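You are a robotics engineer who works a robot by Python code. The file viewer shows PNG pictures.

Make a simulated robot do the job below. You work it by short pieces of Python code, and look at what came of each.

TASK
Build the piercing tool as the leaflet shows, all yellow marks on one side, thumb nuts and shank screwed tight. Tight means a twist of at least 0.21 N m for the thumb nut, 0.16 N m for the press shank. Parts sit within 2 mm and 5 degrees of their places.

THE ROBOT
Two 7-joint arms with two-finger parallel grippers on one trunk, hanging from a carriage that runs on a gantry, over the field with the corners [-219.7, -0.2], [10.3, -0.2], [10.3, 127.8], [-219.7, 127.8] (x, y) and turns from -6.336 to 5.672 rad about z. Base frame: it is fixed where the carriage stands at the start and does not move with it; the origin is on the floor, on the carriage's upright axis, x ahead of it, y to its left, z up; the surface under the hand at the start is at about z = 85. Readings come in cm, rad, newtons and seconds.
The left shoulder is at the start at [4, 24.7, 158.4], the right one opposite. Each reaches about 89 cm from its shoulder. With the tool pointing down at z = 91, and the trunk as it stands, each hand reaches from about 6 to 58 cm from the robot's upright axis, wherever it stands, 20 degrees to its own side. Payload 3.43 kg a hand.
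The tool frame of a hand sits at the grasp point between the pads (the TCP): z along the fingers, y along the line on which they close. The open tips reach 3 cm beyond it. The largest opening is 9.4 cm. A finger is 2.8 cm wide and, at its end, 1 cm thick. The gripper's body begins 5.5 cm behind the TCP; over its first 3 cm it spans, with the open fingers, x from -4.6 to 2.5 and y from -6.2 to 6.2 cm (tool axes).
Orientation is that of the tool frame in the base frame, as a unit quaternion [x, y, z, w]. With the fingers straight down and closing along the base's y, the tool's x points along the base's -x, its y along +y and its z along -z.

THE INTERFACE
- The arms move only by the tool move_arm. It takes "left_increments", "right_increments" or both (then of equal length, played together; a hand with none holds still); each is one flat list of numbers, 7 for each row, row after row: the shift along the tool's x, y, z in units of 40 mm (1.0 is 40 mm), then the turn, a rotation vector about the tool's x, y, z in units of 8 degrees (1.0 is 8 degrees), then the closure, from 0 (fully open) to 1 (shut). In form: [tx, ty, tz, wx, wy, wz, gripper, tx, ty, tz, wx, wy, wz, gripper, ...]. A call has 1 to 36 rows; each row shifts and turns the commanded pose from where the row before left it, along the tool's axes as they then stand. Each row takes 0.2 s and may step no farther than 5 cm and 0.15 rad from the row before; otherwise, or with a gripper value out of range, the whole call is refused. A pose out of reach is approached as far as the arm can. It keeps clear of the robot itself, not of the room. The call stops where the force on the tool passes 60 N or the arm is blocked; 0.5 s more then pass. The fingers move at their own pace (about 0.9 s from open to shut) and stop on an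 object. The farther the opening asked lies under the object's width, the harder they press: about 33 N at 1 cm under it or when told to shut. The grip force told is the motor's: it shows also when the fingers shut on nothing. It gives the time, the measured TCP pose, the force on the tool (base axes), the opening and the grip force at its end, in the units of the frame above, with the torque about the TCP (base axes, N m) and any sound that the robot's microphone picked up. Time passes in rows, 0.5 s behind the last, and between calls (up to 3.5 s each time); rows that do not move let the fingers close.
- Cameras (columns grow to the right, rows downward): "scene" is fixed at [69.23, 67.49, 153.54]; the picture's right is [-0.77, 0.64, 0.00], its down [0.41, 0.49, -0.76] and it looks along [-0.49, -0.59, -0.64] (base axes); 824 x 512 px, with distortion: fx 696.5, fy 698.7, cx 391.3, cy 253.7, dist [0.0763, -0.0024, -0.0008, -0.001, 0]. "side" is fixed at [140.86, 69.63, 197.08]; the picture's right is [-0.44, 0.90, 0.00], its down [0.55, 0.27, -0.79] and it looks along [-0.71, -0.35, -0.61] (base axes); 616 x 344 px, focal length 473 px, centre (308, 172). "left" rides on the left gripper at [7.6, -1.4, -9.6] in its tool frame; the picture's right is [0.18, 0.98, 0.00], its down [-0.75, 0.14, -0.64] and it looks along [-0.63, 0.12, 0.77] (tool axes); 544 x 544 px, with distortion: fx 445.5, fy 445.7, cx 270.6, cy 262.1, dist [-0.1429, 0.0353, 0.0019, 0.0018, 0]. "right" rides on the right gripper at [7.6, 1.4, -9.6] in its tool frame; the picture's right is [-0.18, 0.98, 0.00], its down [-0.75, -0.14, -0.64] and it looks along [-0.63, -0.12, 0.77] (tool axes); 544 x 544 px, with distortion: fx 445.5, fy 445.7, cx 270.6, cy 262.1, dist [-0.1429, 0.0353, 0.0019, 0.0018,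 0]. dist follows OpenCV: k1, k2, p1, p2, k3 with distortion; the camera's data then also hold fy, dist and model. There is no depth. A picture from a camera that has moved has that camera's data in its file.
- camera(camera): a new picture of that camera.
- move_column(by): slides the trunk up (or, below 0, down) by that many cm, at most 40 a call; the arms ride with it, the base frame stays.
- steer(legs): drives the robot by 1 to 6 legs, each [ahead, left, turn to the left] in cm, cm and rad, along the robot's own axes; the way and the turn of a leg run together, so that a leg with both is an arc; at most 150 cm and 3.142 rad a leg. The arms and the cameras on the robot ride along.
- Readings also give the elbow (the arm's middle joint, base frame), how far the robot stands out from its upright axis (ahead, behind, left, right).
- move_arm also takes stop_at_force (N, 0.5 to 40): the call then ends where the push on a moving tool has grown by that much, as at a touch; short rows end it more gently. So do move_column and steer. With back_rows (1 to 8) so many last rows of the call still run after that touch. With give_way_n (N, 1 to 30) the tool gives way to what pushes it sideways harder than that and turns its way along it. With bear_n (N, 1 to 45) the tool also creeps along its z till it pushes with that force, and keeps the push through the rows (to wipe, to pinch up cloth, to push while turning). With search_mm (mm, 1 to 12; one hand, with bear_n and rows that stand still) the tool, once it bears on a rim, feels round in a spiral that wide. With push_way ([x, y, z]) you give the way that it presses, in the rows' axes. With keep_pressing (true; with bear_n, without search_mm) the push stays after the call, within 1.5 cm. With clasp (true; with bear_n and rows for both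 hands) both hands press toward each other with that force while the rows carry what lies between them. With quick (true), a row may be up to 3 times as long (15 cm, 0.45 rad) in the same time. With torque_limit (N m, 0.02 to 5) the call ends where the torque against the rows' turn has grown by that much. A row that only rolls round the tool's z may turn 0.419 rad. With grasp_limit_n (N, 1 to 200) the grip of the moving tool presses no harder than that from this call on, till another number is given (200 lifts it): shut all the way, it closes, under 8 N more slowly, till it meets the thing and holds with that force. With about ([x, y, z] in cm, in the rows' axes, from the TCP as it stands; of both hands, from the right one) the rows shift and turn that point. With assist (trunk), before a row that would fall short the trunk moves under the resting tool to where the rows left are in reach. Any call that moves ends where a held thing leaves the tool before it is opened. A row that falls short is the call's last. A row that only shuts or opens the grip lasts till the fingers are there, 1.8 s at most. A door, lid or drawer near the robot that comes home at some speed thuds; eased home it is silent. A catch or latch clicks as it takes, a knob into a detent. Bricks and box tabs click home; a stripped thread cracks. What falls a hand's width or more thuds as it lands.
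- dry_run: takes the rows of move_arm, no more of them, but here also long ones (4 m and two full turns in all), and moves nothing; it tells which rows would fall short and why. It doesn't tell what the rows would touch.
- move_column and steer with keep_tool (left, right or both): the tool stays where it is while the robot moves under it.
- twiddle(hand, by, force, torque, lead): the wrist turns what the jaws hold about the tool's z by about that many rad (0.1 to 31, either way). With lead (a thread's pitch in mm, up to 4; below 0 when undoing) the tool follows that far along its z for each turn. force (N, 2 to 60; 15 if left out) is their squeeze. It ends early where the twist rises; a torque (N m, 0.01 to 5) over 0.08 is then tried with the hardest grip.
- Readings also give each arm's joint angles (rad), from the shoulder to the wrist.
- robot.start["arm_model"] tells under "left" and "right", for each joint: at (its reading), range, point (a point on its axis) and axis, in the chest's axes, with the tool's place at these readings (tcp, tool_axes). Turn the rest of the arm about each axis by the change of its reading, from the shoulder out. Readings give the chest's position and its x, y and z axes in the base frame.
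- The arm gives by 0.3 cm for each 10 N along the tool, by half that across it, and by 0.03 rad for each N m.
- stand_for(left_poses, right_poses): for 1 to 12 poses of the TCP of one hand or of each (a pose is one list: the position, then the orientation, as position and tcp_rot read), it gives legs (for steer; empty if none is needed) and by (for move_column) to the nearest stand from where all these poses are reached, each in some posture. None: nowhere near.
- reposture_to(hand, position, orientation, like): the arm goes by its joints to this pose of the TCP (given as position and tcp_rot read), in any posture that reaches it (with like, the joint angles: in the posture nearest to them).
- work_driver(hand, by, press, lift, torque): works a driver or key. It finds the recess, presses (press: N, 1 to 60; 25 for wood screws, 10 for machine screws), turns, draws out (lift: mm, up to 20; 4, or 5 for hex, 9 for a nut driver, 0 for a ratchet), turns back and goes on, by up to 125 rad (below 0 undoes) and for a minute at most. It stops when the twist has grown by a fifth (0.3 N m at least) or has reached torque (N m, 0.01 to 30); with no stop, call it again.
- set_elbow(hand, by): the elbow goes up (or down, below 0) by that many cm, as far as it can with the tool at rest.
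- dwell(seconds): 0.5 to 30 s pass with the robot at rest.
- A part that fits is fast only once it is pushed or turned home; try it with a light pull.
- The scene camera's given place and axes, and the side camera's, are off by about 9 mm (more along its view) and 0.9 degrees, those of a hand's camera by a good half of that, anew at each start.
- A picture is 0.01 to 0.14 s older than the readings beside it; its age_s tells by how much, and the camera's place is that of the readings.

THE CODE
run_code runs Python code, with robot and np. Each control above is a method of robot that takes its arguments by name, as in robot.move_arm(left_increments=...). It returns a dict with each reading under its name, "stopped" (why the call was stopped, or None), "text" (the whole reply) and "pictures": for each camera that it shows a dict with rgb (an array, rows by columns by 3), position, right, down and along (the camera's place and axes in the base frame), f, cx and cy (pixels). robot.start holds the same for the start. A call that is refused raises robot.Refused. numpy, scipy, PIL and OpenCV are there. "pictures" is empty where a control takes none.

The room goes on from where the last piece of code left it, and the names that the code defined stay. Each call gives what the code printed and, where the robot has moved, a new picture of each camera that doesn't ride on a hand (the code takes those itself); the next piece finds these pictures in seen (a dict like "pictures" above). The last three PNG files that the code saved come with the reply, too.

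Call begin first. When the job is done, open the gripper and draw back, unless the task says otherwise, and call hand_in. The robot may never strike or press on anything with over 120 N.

Request:
begin()

```text
The code runs in /workdir/runs/start0.
t: 0.0
left_position: [25.15, 30.09, 111.18]
left_tcp_rot: [0.0, 1.0, 0.0, 0.0]
left_ft_force: [0.3, 0.1, 1.1]
left_wrist_torque: [-0.02, 0.01, 0.02]
left_grip_width: 9.42
left_gripper_force: 0.1
left_joint angles: [-0.529, -0.019, 0.113, 2.257, 0.255, -1.733, -0.36]
left_elbow: [-10.34, 24.48, 127.67]
right_position: [38.78, 5.93, 113.4]
right_tcp_rot: [0.0, 1.0, 0.0, 0.0]
right_ft_force: [0.4, 0.2, 0.4]
right_wrist_torque: [0.0, 0.03, 0.02]
right_grip_width: 9.38
right_gripper_force: 0.2
right_joint angles: [0.176, -0.136, -0.73, 1.613, 0.066, -1.834, 0.675]
right_elbow: [11.92, -18.09, 125.91]
trunk travel left (down, up): [-73.7, 4.4]
robot x, y, heading: [0.04, 0.28, 0.002]
stands out: [44.2, 17.0, 36.2, 31.1]
chest position: [-0.01, 0.04, 158.33]
chest axes: [[1.0, 0.0, 0.0], [0.0, 1.0, 0.0], [0.0, 0.0, 1.0]]
at 0 s; pictures: scene, side
```

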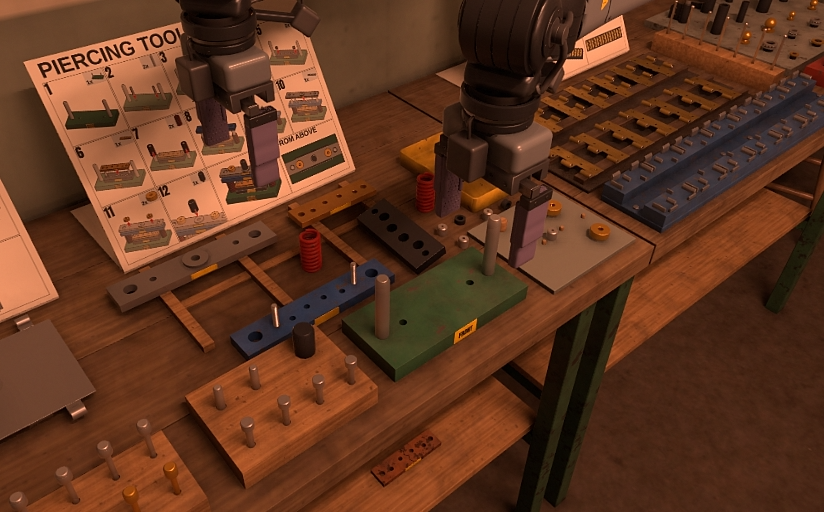

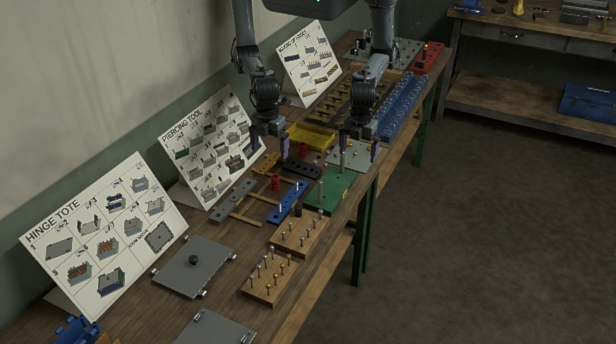

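```python
import json, os
print(os.getcwd())
def show(o, ind=0):
    for k,v in o.items():
        if k=='pictures':
            for c,p in v.items(): print(c,{kk:(vv if kk!='rgb' else vv.shape) for kk,vv in p.items()})
        else: print(k, v)
show(robot.start)
from PIL import Image
import cv2
for c in ['left','right']:
    r=robot.camera(camera=c)
    p=r['pictures'][c]
    print({kk:(vv if kk!='rgb' else vv.shape) for kk,vv in p.items()})
    Image.fromarray(p['rgb']).save(f'{c}.png')
print([m for m in dir(robot) if not m.startswith('_')])
```

```text
/workdir/runs/start0
stopped None
text t: 0.0
left_position: [25.15, 30.09, 111.18]
left_tcp_rot: [0.0, 1.0, 0.0, 0.0]
left_ft_force: [0.3, 0.1, 1.1]
left_wrist_torque: [-0.02, 0.01, 0.02]
left_grip_width: 9.42
left_gripper_force: 0.1
left_joint angles: [-0.529, -0.019, 0.113, 2.257, 0.255, -1.733, -0.36]
left_elbow: [-10.34, 24.48, 127.67]
right_position: [38.78, 5.93, 113.4]
right_tcp_rot: [0.0, 1.0, 0.0, 0.0]
right_ft_force: [0.4, 0.2, 0.4]
right_wrist_torque: [0.0, 0.03, 0.02]
right_grip_width: 9.38
right_gripper_force: 0.2
right_joint angles: [0.176, -0.136, -0.73, 1.613, 0.066, -1.834, 0.675]
right_elbow: [11.92, -18.09, 125.91]
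trunk travel left (down, up): [-73.7, 4.4]
robot x, y, heading: [0.04, 0.28, 0.002]
stands out: [44.2, 17.0, 36.2, 31.1]
chest position: [-0.01, 0.04, 158.33]
chest axes: [[1.0, 0.0, 0.0], [0.0, 1.0, 0.0], [0.0, 0.0, 1.0]]
t 0.0
left_position [25.15, 30.09, 111.18]
left_tcp_rot [0.0, 1.0, 0.0, 0.0]
left_ft_force [0.3, 0.1, 1.1]
left_wrist_torque [-0.02, 0.01, 0.02]
left_grip_width 9.42
left_gripper_force 0.1
left_joint angles [-0.529, -0.019, 0.113, 2.257, 0.255, -1.733, -0.36]
left_elbow [-10.34, 24.48, 127.67]
right_position [38.78, 5.93, 113.4]
right_tcp_rot [0.0, 1.0, 0.0, 0.0]
right_ft_force [0.4, 0.2, 0.4]
right_wrist_torque [0.0, 0.03, 0.02]
right_grip_width 9.38
right_gripper_force 0.2
right_joint angles [0.176, -0.136, -0.73, 1.613, 0.066, -1.834, 0.675]
right_elbow [11.92, -18.09, 125.91]
trunk travel left (down, up) [-73.7, 4.4]
robot x, y, heading [0.04, 0.28, 0.002]
stands out [44.2, 17.0, 36.2, 31.1]
chest position [-0.01, 0.04, 158.33]
chest axes [[1.0, 0.0, 0.0], [0.0, 1.0, 0.0], [0.0, 0.0, 1.0]]
scene {'position': array([ 69.23,  67.49, 153.54]), 'right': array([-0.7655,  0.6434,  0.    ]), 'down': array([ 0.4145,  0.4932, -0.7648]), 'along': array([-0.4921, -0.5855, -0.6443]), 'f': 696.5, 'cx': 391.3, 'cy': 253.7, 'fy': 698.7, 'dist': array([ 0.0763, -0.0024, -0.0008, -0.001 ,  0.    ]), 'model': 'radial', 'age_s': 0.11, 'rgb': (512, 824, 3)}
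right {'position': array([ 31.18,   7.36, 123.07]), 'right': array([0.1845, 0.9828, 0.0013]), 'down': array([ 0.7544, -0.1425,  0.6408]), 'along': array([ 0.63  , -0.1171, -0.7677]), 'f': 445.5, 'cx': 270.6, 'cy': 262.1, 'fy': 445.7, 'dist': array([-0.1429,  0.0353,  0.0019,  0.0018,  0.    ]), 'model': 'radial', 'age_s': 0.046, 'rgb': (544, 544, 3)}
left {'position': array([ 17.53,  28.68, 120.99]), 'right': array([-0.1835,  0.983 ,  0.001 ]), 'down': array([0.7528, 0.1398, 0.6432]), 'along': array([ 0.6322,  0.1188, -0.7657]), 'f': 445.5, 'cx': 270.6, 'cy': 262.1, 'fy': 445.7, 'dist': array([-0.1429,  0.0353,  0.0019,  0.0018,  0.    ]), 'model': 'radial', 'age_s': 0.045, 'rgb': (544, 544, 3)}
side {'position': array([140.86,  69.63, 197.08]), 'right': array([-0.4388,  0.8986,  0.    ]), 'down': array([ 0.5499,  0.2685, -0.7909]), 'along': array([-0.7107, -0.347 , -0.6119]), 'f': 472.6, 'cx': 308.0, 'cy': 172.0, 'age_s': 0.059, 'rgb': (344, 616, 3)}
arm_model {'left': {'at': [-0.52918, -0.01902, 0.11362, 2.25654, 0.25499, -1.73364, -0.35954], 'range': [[-1.15192, 2.96706], [-0.40143, 2.56563], [-2.56563, 2.56563], [0.03491, 2.51327], [-1.46608, 1.46608], [-2.00713, 2.00713], [-3.00197, 3.00197]], 'point': [[4.0, 17.32, 0.0], [4.0, 24.62, 0.0], [-1.13, 24.42, -8.77], [-10.42, 24.33, -30.81], [17.86, 27.33, -29.46], [25.08, 30.04, -28.19], [25.08, 30.04, -33.69]], 'axis': [[0.0, -1.0, 0.0], [0.8632, 0.0, -0.5049], [0.5048, 0.0191, 0.863], [0.1074, -0.9934, -0.0409], [-0.1517, -0.057, 0.9868], [0.3517, -0.9361, 0.0], [0.0, 0.0, 1.0]], 'slides': [False, False, False, False, False, False, False], 'tcp': [25.08, 30.04, -47.19], 'tool_axes': [[-1.0, 0.0, 0.0], [0.0, 1.0, 0.0], [0.0, 0.0, -1.0]]}, 'right': {'at': [0.17663, -0.13648, -0.73007, 1.61199, 0.06702, -1.83469, 0.67562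], 'range': [[-1.15192, 2.96706], [-0.40143, 2.56563], [-2.56563, 2.56563], [0.03491, 2.51327], [-1.46608, 1.46608], [-2.00713, 2.00713], [-3.00197, 3.00197]], 'point': [[4.0, -17.32, 0.0], [4.0, -24.62, 0.0], [5.77, -23.24, -9.91], [12.14, -17.94, -32.35], [32.87, 1.09, -28.01], [38.75, 5.81, -25.97], [38.75, 5.81, -31.47]], 'axis': [[0.0, -1.0, 0.0], [-0.9844, 0.0, -0.1757], [0.1741, 0.136, -0.9753], [0.6744, -0.7382, 0.0174], [0.2035, 0.1631, -0.9654], [0.6254, -0.7803, 0.0], [0.0, 0.0, -1.0]], 'slides': [False, False, False, False, False, False, False], 'tcp': [38.75, 5.81, -44.97], 'tool_axes': [[-1.0, 0.0, 0.0], [0.0, 1.0, 0.0], [0.0, 0.0, -1.0]]}}
{'position': array([ 17.53,  28.68, 120.99]), 'right': array([-0.1835,  0.983 ,  0.001 ]), 'down': array([0.7528, 0.1398, 0.6432]), 'along': array([ 0.6322,  0.1188, -0.7657]), 'f': 445.5, 'cx': 270.6, 'cy': 262.1, 'fy': 445.7, 'dist': array([-0.1429,  0.0353,  0.0019,  0.0018,  0.    ]), 'model': 'radial', 'age_s': 0.045, 'rgb': (544, 544, 3)}
{'position': array([ 31.18,   7.36, 123.07]), 'right': array([0.1845, 0.9828, 0.0013]), 'down': array([ 0.7544, -0.1425,  0.6408]), 'along': array([ 0.63  , -0.1171, -0.7677]), 'f': 445.5, 'cx': 270.6, 'cy': 262.1, 'fy': 445.7, 'dist': array([-0.1429,  0.0353,  0.0019,  0.0018,  0.    ]), 'model': 'radial', 'age_s': 0.046, 'rgb': (544, 544, 3)}
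['Refused', 'start']
at 0 s; pictures: left.png, right.png
```

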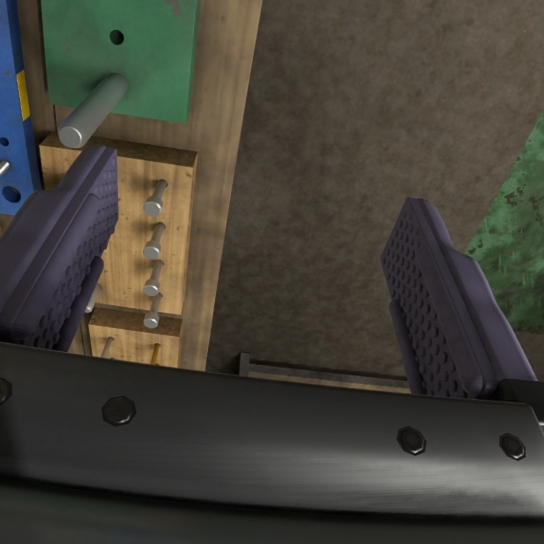

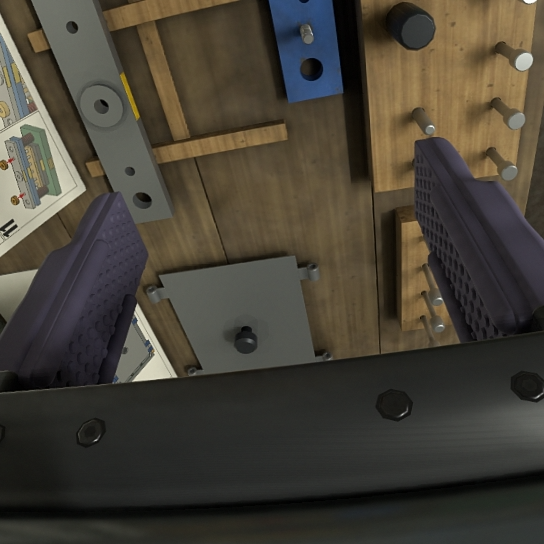

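```python
import time
from scipy.spatial.transform import Rotation as Rot
from PIL import Image, ImageDraw
np.set_printoptions(precision=3, suppress=True, linewidth=160)
def K_of(p): return np.array([[p['f'],0,p['cx']],[0,p.get('fy',p['f']),p['cy']],[0,0,1.]])
def D_of(p): return np.array(p.get('dist',np.zeros(5)),float)
def Rc(p):
    M=np.array([p['right'],p['down'],p['along']],float).T
    u,s,vt=np.linalg.svd(M); return u@vt
def ray(p,uv):
    uv=np.array(uv,float).reshape(-1,1,2)
    n=cv2.undistortPointsIter(uv,K_of(p),D_of(p),None,None,(cv2.TERM_CRITERIA_COUNT|cv2.TERM_CRITERIA_EPS,50,1e-9)).reshape(-1,2)
    d=np.c_[n,np.ones(len(n))]@Rc(p).T
    return d/np.linalg.norm(d,axis=1,keepdims=True)
def unp(p,uv,z):
    d=ray(p,uv); o=np.array(p['position'],float)
    r=o+d*((z-o[2])/d[:,2])[:,None]
    return r[0] if np.ndim(uv)==1 else r
def proj(p,X):
    X1=np.array(X,float).reshape(-1,3)
    c=(X1-np.array(p['position']))@Rc(p)
    uv,_=cv2.projectPoints(c,np.zeros(3),np.zeros(3),K_of(p),D_of(p))
    uv=uv.reshape(-1,2)
    return uv[0] if np.ndim(X)==1 else uv
def tri(obs):
    A=np.zeros((3,3));b=np.zeros(3);L=[]
    for p,uv in obs:
        d=ray(p,uv)[0];o=np.array(p['position']);M=np.eye(3)-np.outer(d,d);A+=M;b+=M@o;L.append((M,o))
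    X=np.linalg.solve(A,b)
    return X,[float(np.linalg.norm(M@(X-o))) for M,o in L]
def crop(p,box,s,name,gain=1.0,grid=0):
    im=p['rgb'] if isinstance(p,dict) else p
    x0,y0,x1,y1=[int(v) for v in box]
    x0=max(x0,0);y0=max(y0,0)
    c=im[y0:y1,x0:x1]
    c=cv2.resize(c,None,fx=s,fy=s,interpolation=cv2.INTER_CUBIC)
    c=np.clip(c.astype(float)*gain,0,255).astype(np.uint8)
    I=Image.fromarray(c)
    if grid:
        d=ImageDraw.Draw(I)
        for x in range((x0//grid+1)*grid,x1,grid):
            d.line([((x-x0+.5)*s,0),((x-x0+.5)*s,8)],fill=(255,255,0)); d.text(((x-x0)*s+2,8),str(x),fill=(255,255,0))
        for y in range((y0//grid+1)*grid,y1,grid):
            d.line([(0,(y-y0+.5)*s),(8,(y-y0+.5)*s)],fill=(255,255,0)); d.text((10,(y-y0)*s-4),str(y),fill=(255,255,0))
    if name: I.save(name)
    return I
S0=robot.start['pictures']['scene']
for n,uv,z in [('leaf BL',(124,273),85),('leaf BR',(355,171),85),('green FL',(395,382),85),('green FR',(527,297),85),('green BL',(343,331),85),('grey L',(115,300),87),('grey R',(272,232),87),('blue L',(240,348),87),('blue R',(385,266),87),('orange L',(295,217),87),('orange R',(372,186),87),('black',(400,233),86),('spring1',(311,268),85),('spring2',(426,208),85),('nut',(598,235),85),('edge',(655,258),85),('wood',(285,400),87)]:
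    print(n,unp(S0,uv,z))
crop(S0,(10,10,380,290),3,'a.png',1.3)
crop(S0,(330,120,660,390),3,'b.png',1.6)
crop(S0,(90,180,420,500),3,'c.png',1.6)
```

```text
leaf BL [ 49.609 -16.576  85.   ]
leaf BR [  7.205 -16.311  85.   ]
green FL [32.513 24.529 85.   ]
green FR [ 8.255 24.88  85.   ]
green BL [32.244 13.364 85.   ]
grey L [53.406 -9.656 87.   ]
grey R [29.112 -8.704 87.   ]
blue L [45.089  8.857 87.   ]
blue R [20.886  8.549 87.   ]
orange L [24.275 -9.611 87.   ]
orange R [ 9.6   -8.476 87.   ]
black [13.39   3.162 86.   ]
spring1 [28.155  0.034 85.   ]
spring2 [ 4.953 -0.058 85.   ]
nut [-10.841  22.594  85.   ]
edge [-12.785  31.465  85.   ]
wood [45.26  19.438 87.   ]
at 0 s; pictures: a.png, b.png, c.png
```

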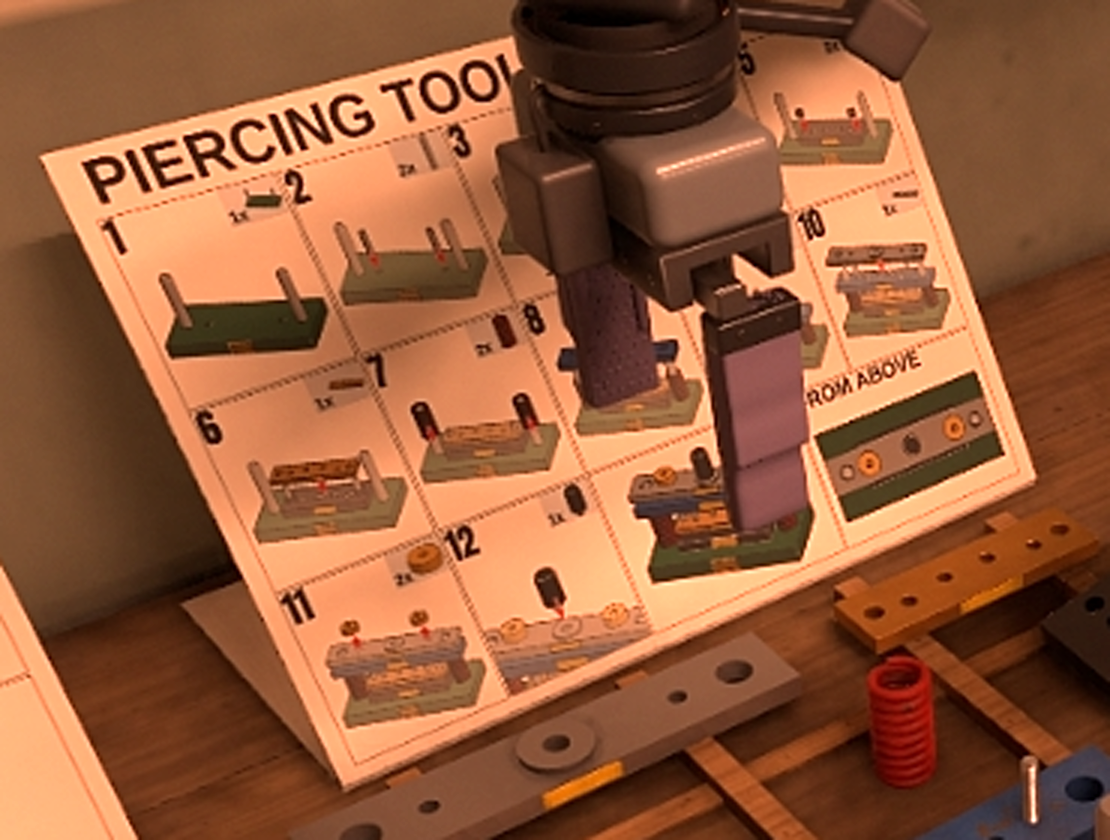

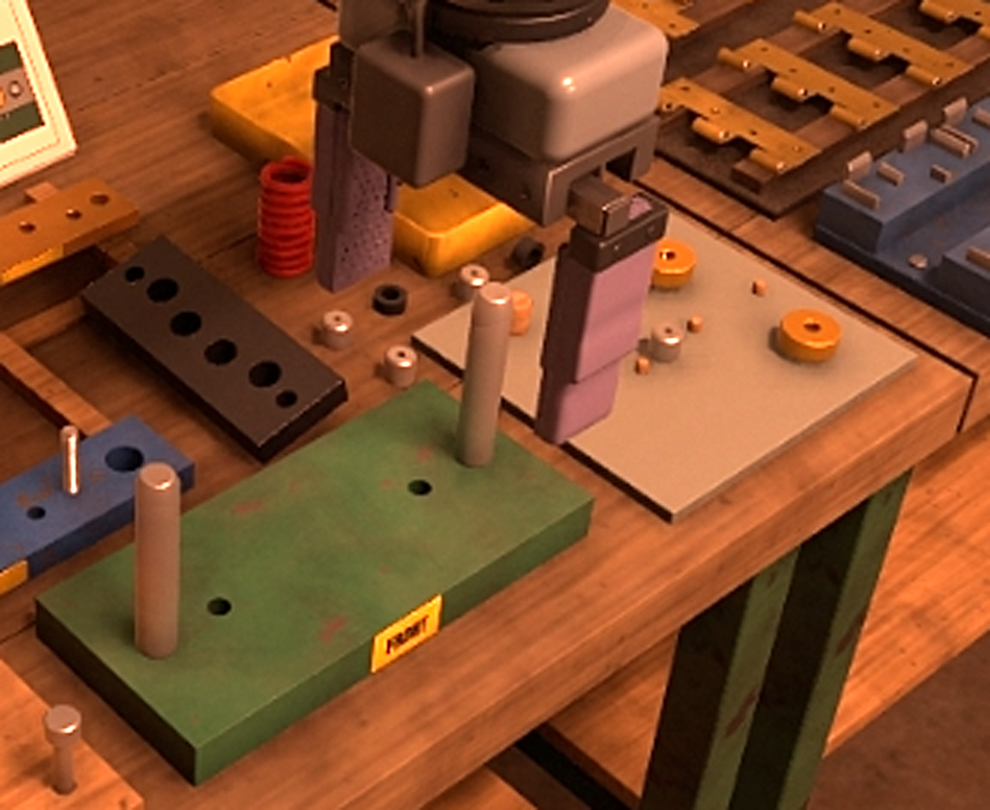

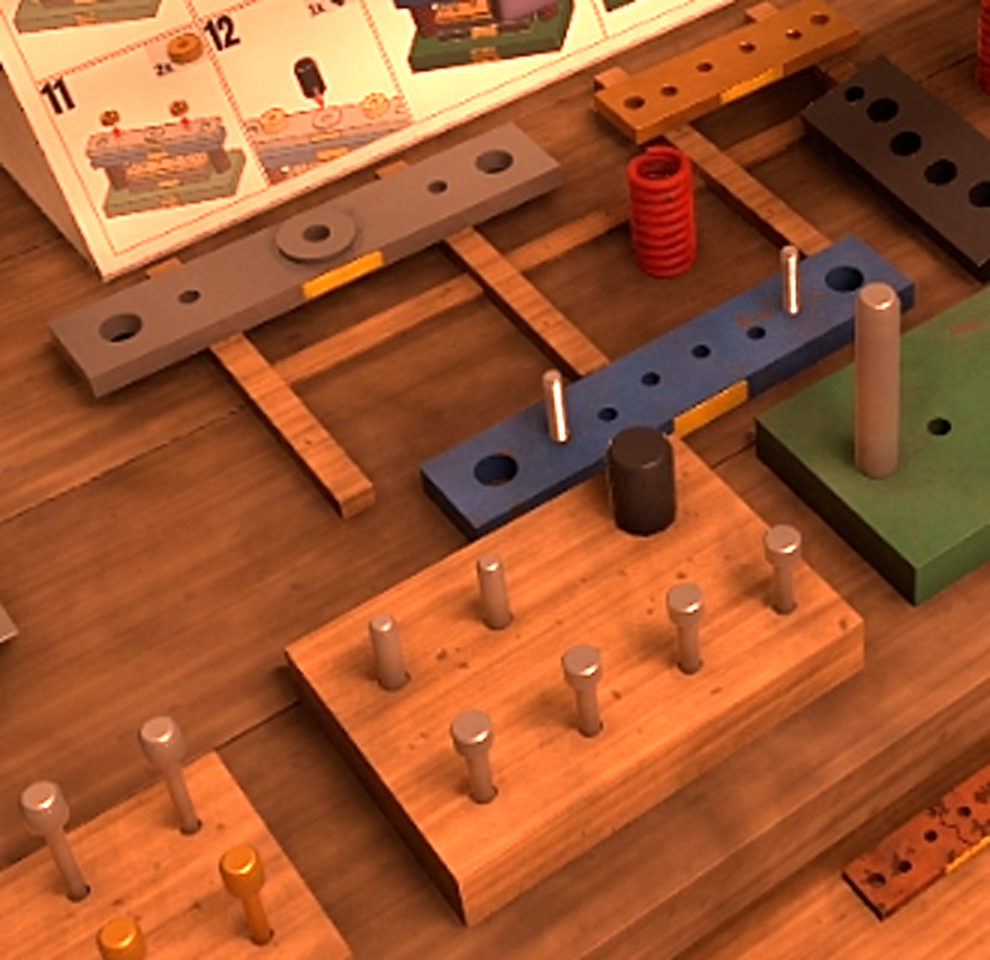

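```python
SD0=robot.start['pictures']['side']
print(tri([(S0,(24,62)),(SD0,(158,132))]))
print(tri([(S0,(124,273)),(SD0,(206,212))]))
print(tri([(S0,(355,171)),(SD0,(267,150))]))
ST=dict(robot.start)
GR={'left':0.0,'right':0.0}
def upd(r):
    for k,v in r.items():
        if k not in('pictures',): ST[k]=v
    return r
def P(h): return np.array(ST[h+'_position'],float)
def Q(h): return Rot.from_quat(ST[h+'_tcp_rot'])
RD=Rot.from_quat([0,1,0,0])
def ori(yaw=0,tilt=0,roll=0):
    # yaw (deg) about base z; tilt (deg): fingers swing toward the tool's -x (away from camera side); roll about tool x
    return Rot.from_euler('z',yaw,degrees=True)*RD*Rot.from_euler('y',-tilt,degrees=True)*Rot.from_euler('x',roll,degrees=True)
def rows_between(p0,R0,p1,R1,g,step=2.5,astep=0.12,n=None):
    dp=np.array(p1,float)-p0; rv=(R0.inv()*R1).as_rotvec()
    if n is None: n=max(1,int(np.ceil(np.linalg.norm(dp)/step)),int(np.ceil(np.linalg.norm(rv)/astep)))
    rows=[];R=R0
    for i in range(n):
        t=R.inv().apply(dp/n)/4.0
        rows.append(list(t)+list(rv/n/np.radians(8))+[g])
        R=R*Rot.from_rotvec(rv/n)
    return rows
def flat(rows): return [float(v) for r in rows for v in r]
def path_rows(h,wps,g=None,step=2.5,astep=0.12):
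    g=GR[h] if g is None else g
    p,R=P(h),Q(h);rows=[]
    for w in wps:
        p1=np.array(w[0],float) if w[0] is not None else p
        R1=w[1] if len(w)>1 and w[1] is not None else R
        rows+=rows_between(p,R,p1,R1,g,step,astep);p,R=p1,R1
    return rows
def brief(h,r=None):
    e=(Q(h)*RD.inv()).as_rotvec()
    print(h,'t',ST['t'],'pos',P(h),'rot(deg)',np.degrees(e).round(2),'F',ST[h+'_ft_force'],'T',ST[h+'_wrist_torque'],'w',ST[h+'_grip_width'],'gf',ST[h+'_gripper_force'],'stop:',ST.get('stopped'))
KNOWN=('t:','left_','right_','trunk travel','robot x','stands out','chest ')
def extra(r):
    ex=[l for l in r['text'].split('\n') if l.strip() and not l.startswith(KNOWN)]
    if ex: print('   >>',' | '.join(ex))
def run_rows(h,rows,quiet=False,**kw):
    r=None
    for i in range(0,len(rows),36):
        r=upd(robot.move_arm(**{h+'_increments':flat(rows[i:i+36])},**kw))
        GR[h]=rows[min(i+35,len(rows)-1)][6]
        extra(r)
        if r['stopped']: break
    if not quiet: brief(h)
    return r
def dry(h,wps):
    rows=path_rows(h,wps,step=5,astep=0.15)
    if len(rows)>36: rows=path_rows(h,wps,step=12,astep=0.4)
    r=robot.dry_run(**{h+'_increments':flat(rows)})
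    print(r['text']); return r
def goto(h,p=None,R=None,g=None,step=2.5,astep=0.12,quiet=False,**kw):
    return run_rows(h,path_rows(h,[(p,R)],g,step,astep),quiet=quiet,**kw)
PICS=[]
def cam(c,name=None):
    r=robot.camera(camera=c); p=r['pictures'][c]
    p['cam']=c
    if c in('left','right'):
        p['tcp']=P(c); p['R']=Q(c)
    PICS.append(p); p['id']=len(PICS)-1
    if name: Image.fromarray(p['rgb']).save(name)
    return p
r=robot.camera(camera='right'); print(r.keys()); print(r['text'])
r=dry('right',[((38,8,116),ori(-45,0)),((30,5,114),ori(-90,20))])
print(r.keys())
```

```text
(array([ 49.681, -27.319, 114.984]), [1.341875943616863, 1.3418759436168615])
(array([ 50.396, -12.645,  88.7  ]), [0.4260320331292873, 0.42603203312927723])
(array([ 10.045, -12.323,  88.766]), [0.46668490148876274, 0.46668490148874514])
dict_keys(['stopped', 'text', 'taken', 'pictures'])
taken
right hand would fall short: row 10, 11, 12 (row 10: joint 6 at its end (1 is at the shoulder); short by 0.8 cm and 0.07 rad; another posture of the arm reaches the last pose; with assist the robot looks for a place from which the rows are in reach)
dict_keys(['stopped', 'text', 'right hand would fall short', 'pictures'])
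at 0 s; pictures: scene, side
```

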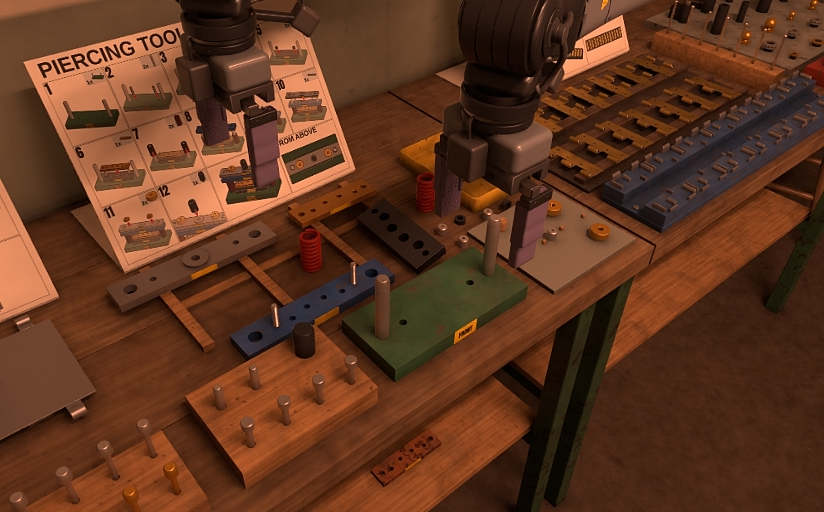

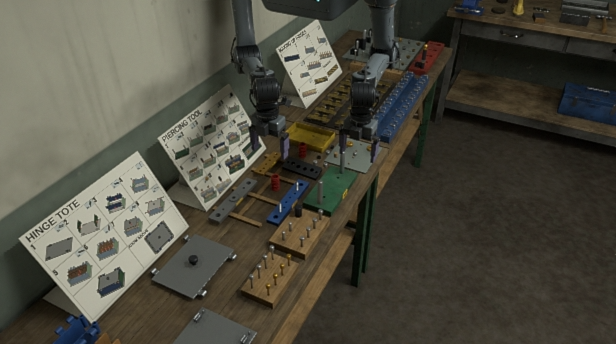

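```python
r=upd(robot.steer(legs=[[8,45,0],[0,0,-np.pi/2]]))
print(r['text'])
```

```text
t: 6.5
left_position: [37.59, 19.99, 111.29]
left_tcp_rot: [0.712, 0.702, 0.0, 0.0]
left_ft_force: [0.4, 0.1, 0.0]
left_wrist_torque: [-0.01, -0.01, 0.01]
left_grip_width: 9.42
left_gripper_force: 0.1
left_joint angles: [-0.529, -0.017, 0.113, 2.257, 0.255, -1.735, -0.358]
left_elbow: [32.29, 55.4, 127.66]
right_position: [13.01, 6.57, 113.45]
right_tcp_rot: [0.711, 0.704, 0.0, 0.0]
right_ft_force: [-0.1, 1.2, 0.4]
right_wrist_torque: [-0.04, -0.02, 0.02]
right_grip_width: 9.38
right_gripper_force: 0.0
right_joint angles: [0.176, -0.136, -0.73, 1.613, 0.066, -1.834, 0.675]
right_elbow: [-10.06, 33.62, 126.05]
trunk travel left (down, up): [-73.7, 4.4]
robot x, y, heading: [7.66, 45.36, -1.577]
stands out: [44.2, 17.0, 36.2, 31.1]
chest position: [7.77, 45.32, 158.44]
chest axes: [[-0.0116, -0.9999, 0.0], [0.9999, -0.0116, -0.0001], [0.0001, 0.0, 1.0]]
at 6 s; pictures: scene, side
```

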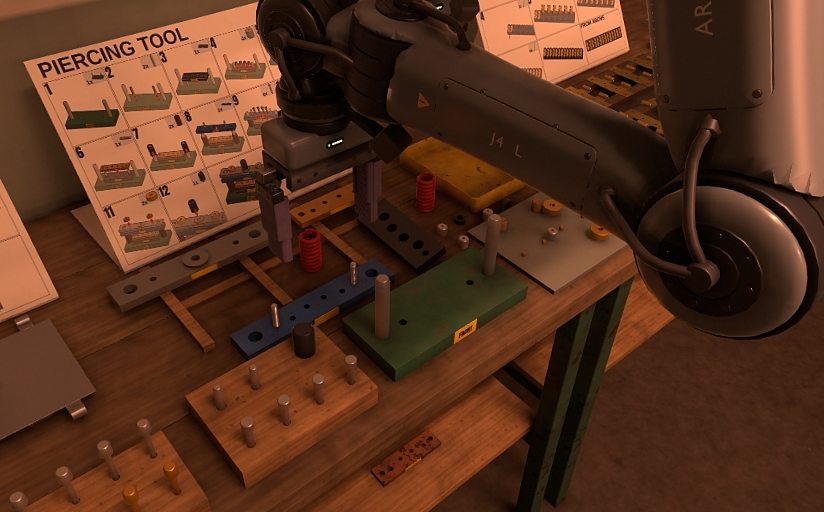

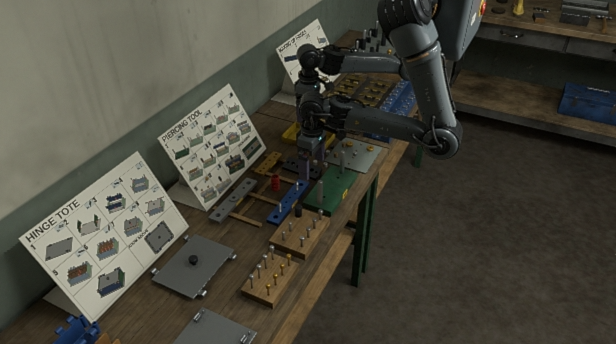

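```python
goto('right',(-8,12,114),ori(-90))
dry('left',[((30,2,112),ori(-90,30))])
goto('left',(30,2,112),ori(-90,30))
p=cam('left')
Image.fromarray(p['rgb'][::-1,::-1]).resize((1088,1088),Image.BICUBIC).save('a.png')
```

```text
>> right joints allow a turn about the tool's z of: [3.142, 0.0]
right t 9.1 pos [ -7.74  11.88 113.83] rot(deg) [  0.13  -0.25 -90.08] F [-0.2, 0.4, -0.1] T [0.02, 0.0, 0.01] w 9.38 gf 0.1 stop: None
every row is in reach
   >> left joints allow a turn about the tool's z of: [5.585, -0.524]
left t 11.2 pos [ 30.08   1.8  111.84] rot(deg) [-23.37 -23.5  -87.85] F [-0.2, 0.2, 0.2] T [-0.01, -0.01, -0.04] w 9.42 gf 0.1 stop: None
at 11 s; pictures: scene, side, a.png
```

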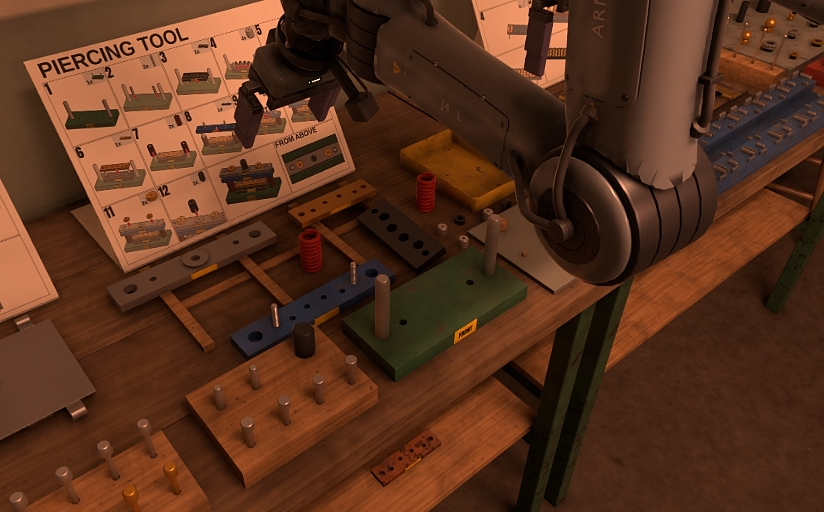

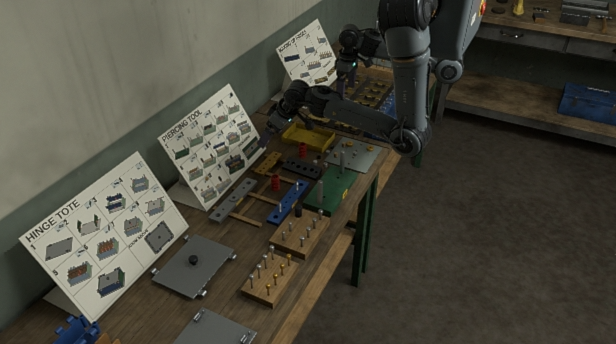

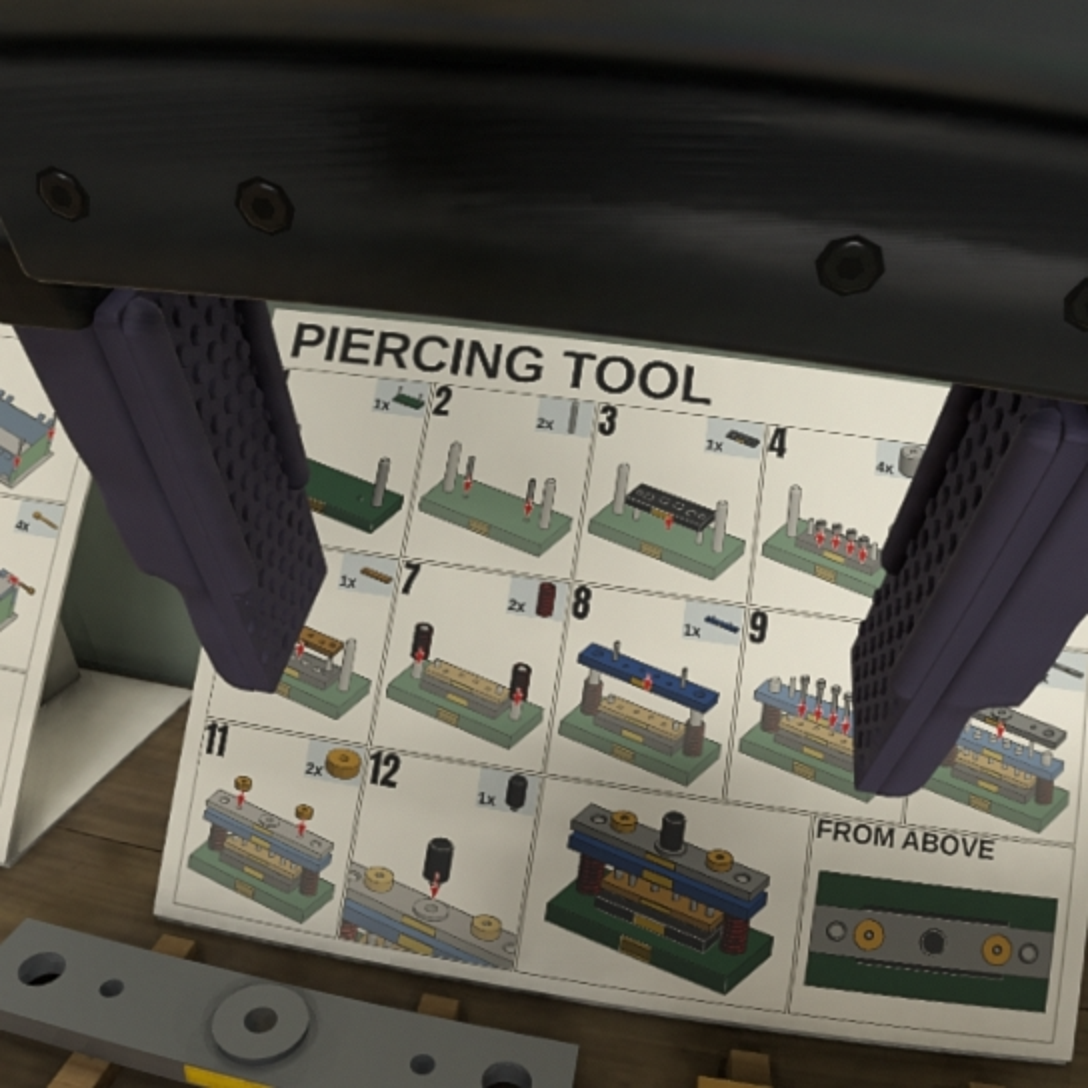

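```python
def up(p,name,box=(0,0,544,400),s=2.4,gain=1.15):
    I=crop(p,box,s,None,gain).rotate(180); I.save(name)
goto('left',(18,-12,111),ori(-90,42))
p=cam('left'); up(p,'a.png')
goto('left',(36,-12,111),ori(-90,42))
p=cam('left'); up(p,'b.png')
goto('left',(20,-8,102),ori(-90,42))
p=cam('left'); up(p,'c.png')
```

```text
>> left joints allow a turn about the tool's z of: [5.934, -0.175]
left t 13.2 pos [ 17.84 -11.84 111.01] rot(deg) [-32.53 -32.79 -85.55] F [-0.3, 0.2, -0.4] T [-0.02, 0.04, 0.01] w 9.42 gf 0.1 stop: None
   >> left joints allow a turn about the tool's z of: [5.236, -0.524]
left t 15.3 pos [ 36.07 -12.03 110.94] rot(deg) [-33.18 -32.79 -85.29] F [0.5, 0.4, -0.4] T [-0.01, 0.01, -0.05] w 9.42 gf 0.0 stop: None
   >> left joints allow a turn about the tool's z of: [5.76, -0.175]
left t 17.3 pos [ 19.84  -7.99 101.98] rot(deg) [-32.67 -32.8  -85.7 ] F [-0.3, 1.5, 0.6] T [-0.01, 0.02, -0.01] w 9.42 gf 0.1 stop: None
at 17 s; pictures: scene, side, a.png, b.png, c.png
```

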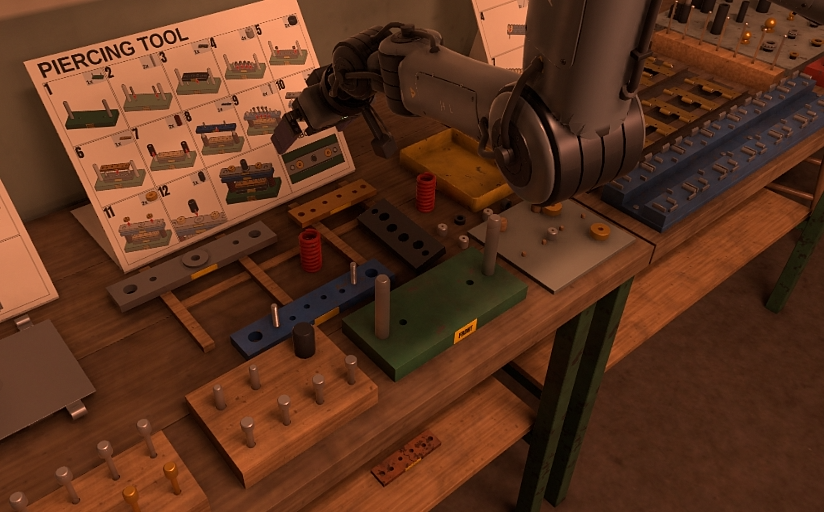

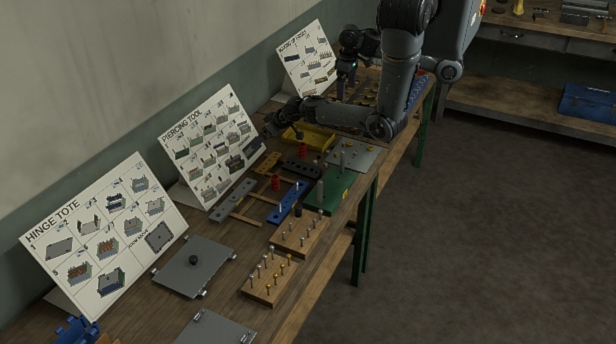

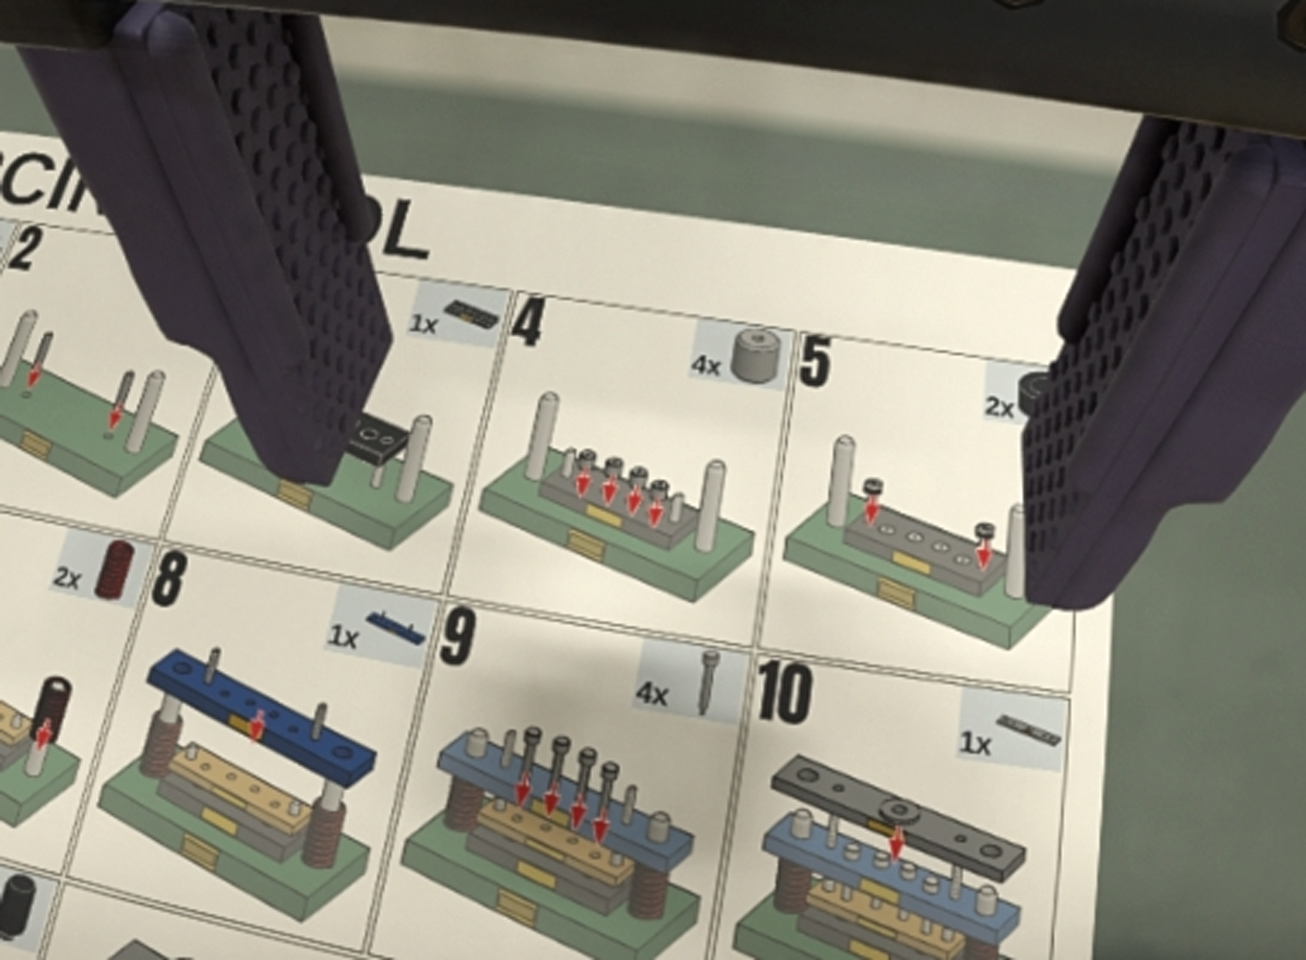

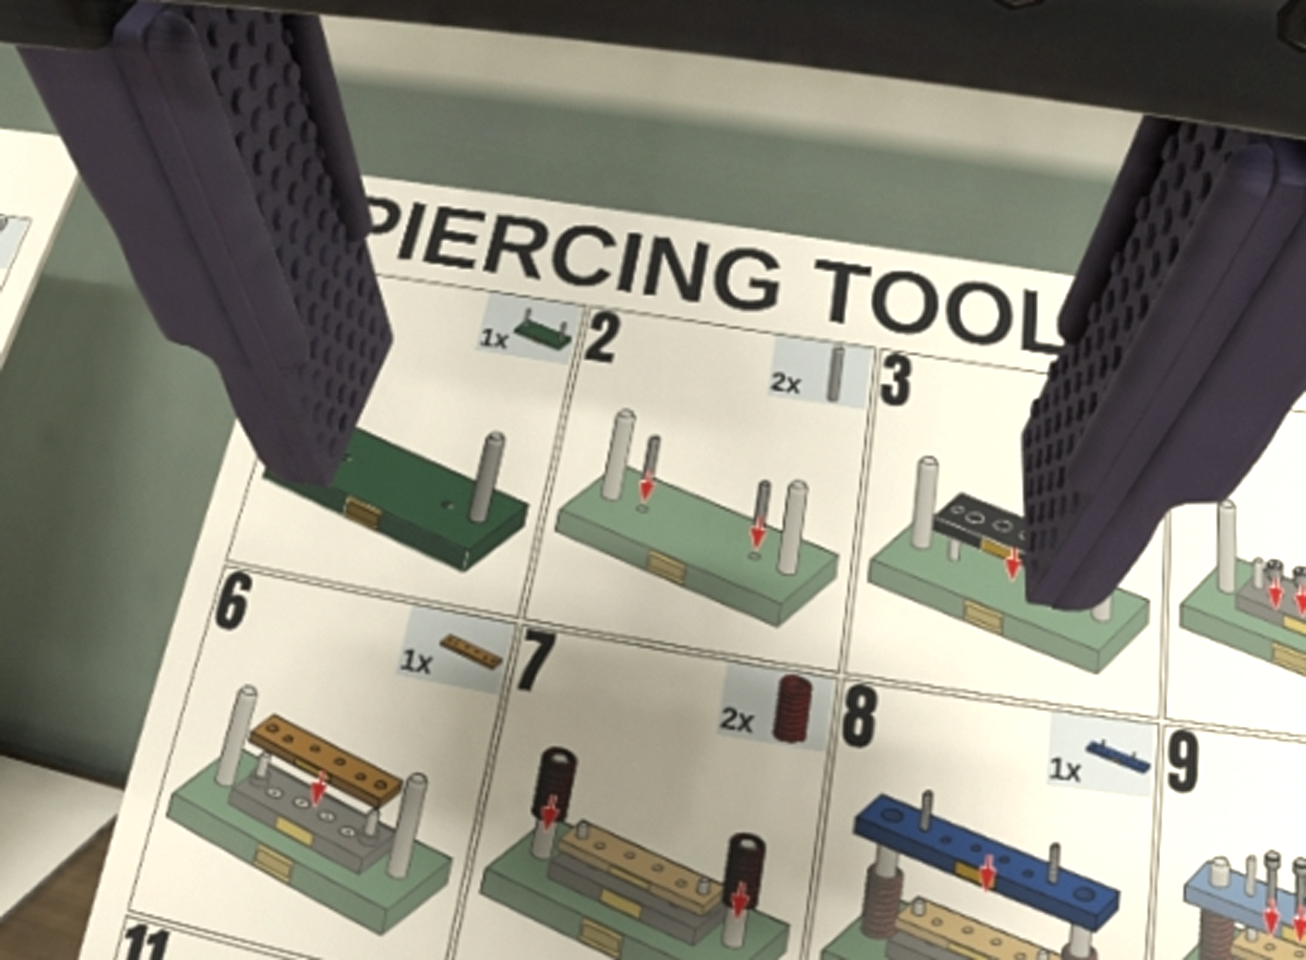

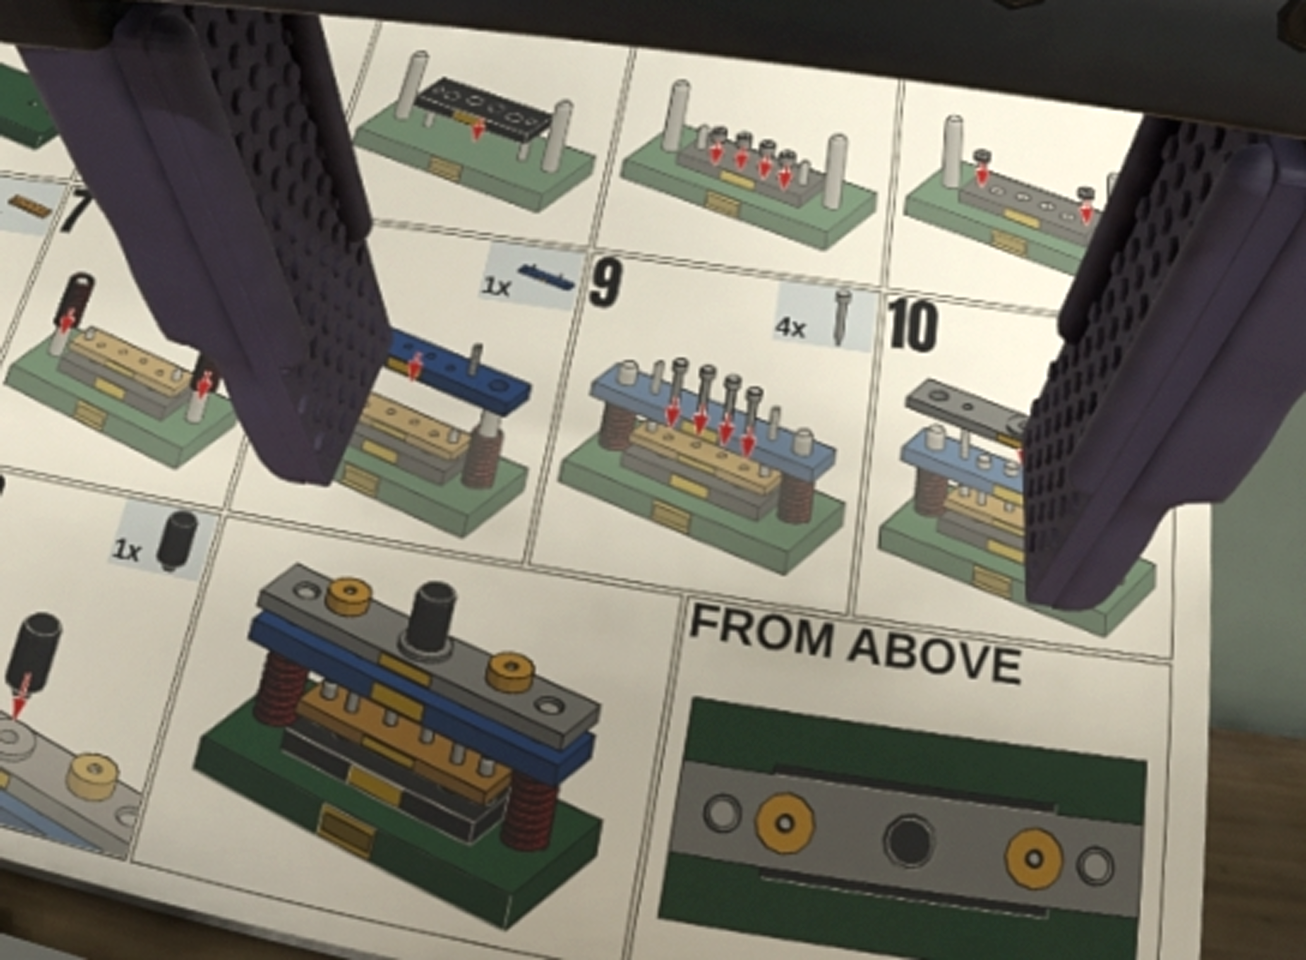

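```python
goto('left',(20,4,112),ori(-90,10))
goto('right',(-22,20,116),ori(-90))
goto('left',(18,10,112),ori(-90,-15))
p=cam('left'); up(p,'a.png')
goto('left',(42,14,112),ori(-90,-15))
p=cam('left'); up(p,'b.png')
goto('left',(4,20,112),ori(-90,-15))
p=cam('left'); up(p,'c.png')
```

```text
>> left joints allow a turn about the tool's z of: [4.189, -3.491]
left t 19.1 pos [ 20.15   4.3  111.89] rot(deg) [ -8.28  -8.03 -89.81] F [-0.6, 0.5, -0.2] T [-0.01, 0.01, 0.02] w 9.42 gf 0.1 stop: None
   >> right hand out of reach, approached as far as the arm can: row 2 (row 2: the arm would meet the robot's body; short by 2.4 cm and 0.0 rad) | right joints allow a turn about the tool's z of: [2.967, 0.0]
right t 20.2 pos [ -9.73  13.21 114.21] rot(deg) [  0.13  -0.25 -90.08] F [0.8, -0.7, 0.1] T [0.03, -0.02, 0.03] w 9.38 gf 0.1 stop: None
   >> left hand out of reach, approached as far as the arm can: row 4 (row 4: joint 6 at its end (1 is at the shoulder); short by 1.5 cm and 0.105 rad) | left joints allow a turn about the tool's z of: [0.0, -2.967]
left t 22.6 pos [ 18.33   8.46 112.04] rot(deg) [  7.26   6.63 -89.97] F [0.2, -0.1, -0.1] T [0.01, 0.04, 0.02] w 9.42 gf 0.1 stop: None
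   >> left hand out of reach, approached as far as the arm can: row 1 (row 1: the arm would meet the robot's body; short by 2.4 cm and 0.017 rad) | left joints allow a turn about the tool's z of: [0.0, -2.967]
left t 22.9 pos [ 18.32   8.45 112.03] rot(deg) [  7.26   6.63 -89.97] F [0.1, 1.1, -0.9] T [-0.01, -0.02, -0.01] w 9.42 gf 0.0 stop: None
   >> left joints allow a turn about the tool's z of: [0.175, -2.443]
left t 25.0 pos [  4.25  19.91 112.1 ] rot(deg) [ 11.61  11.74 -89.45] F [0.4, -0.1, -0.5] T [-0.01, 0.02, 0.02] w 9.42 gf 0.1 stop: None
at 25 s; pictures: scene, side, a.png, b.png, c.png
```

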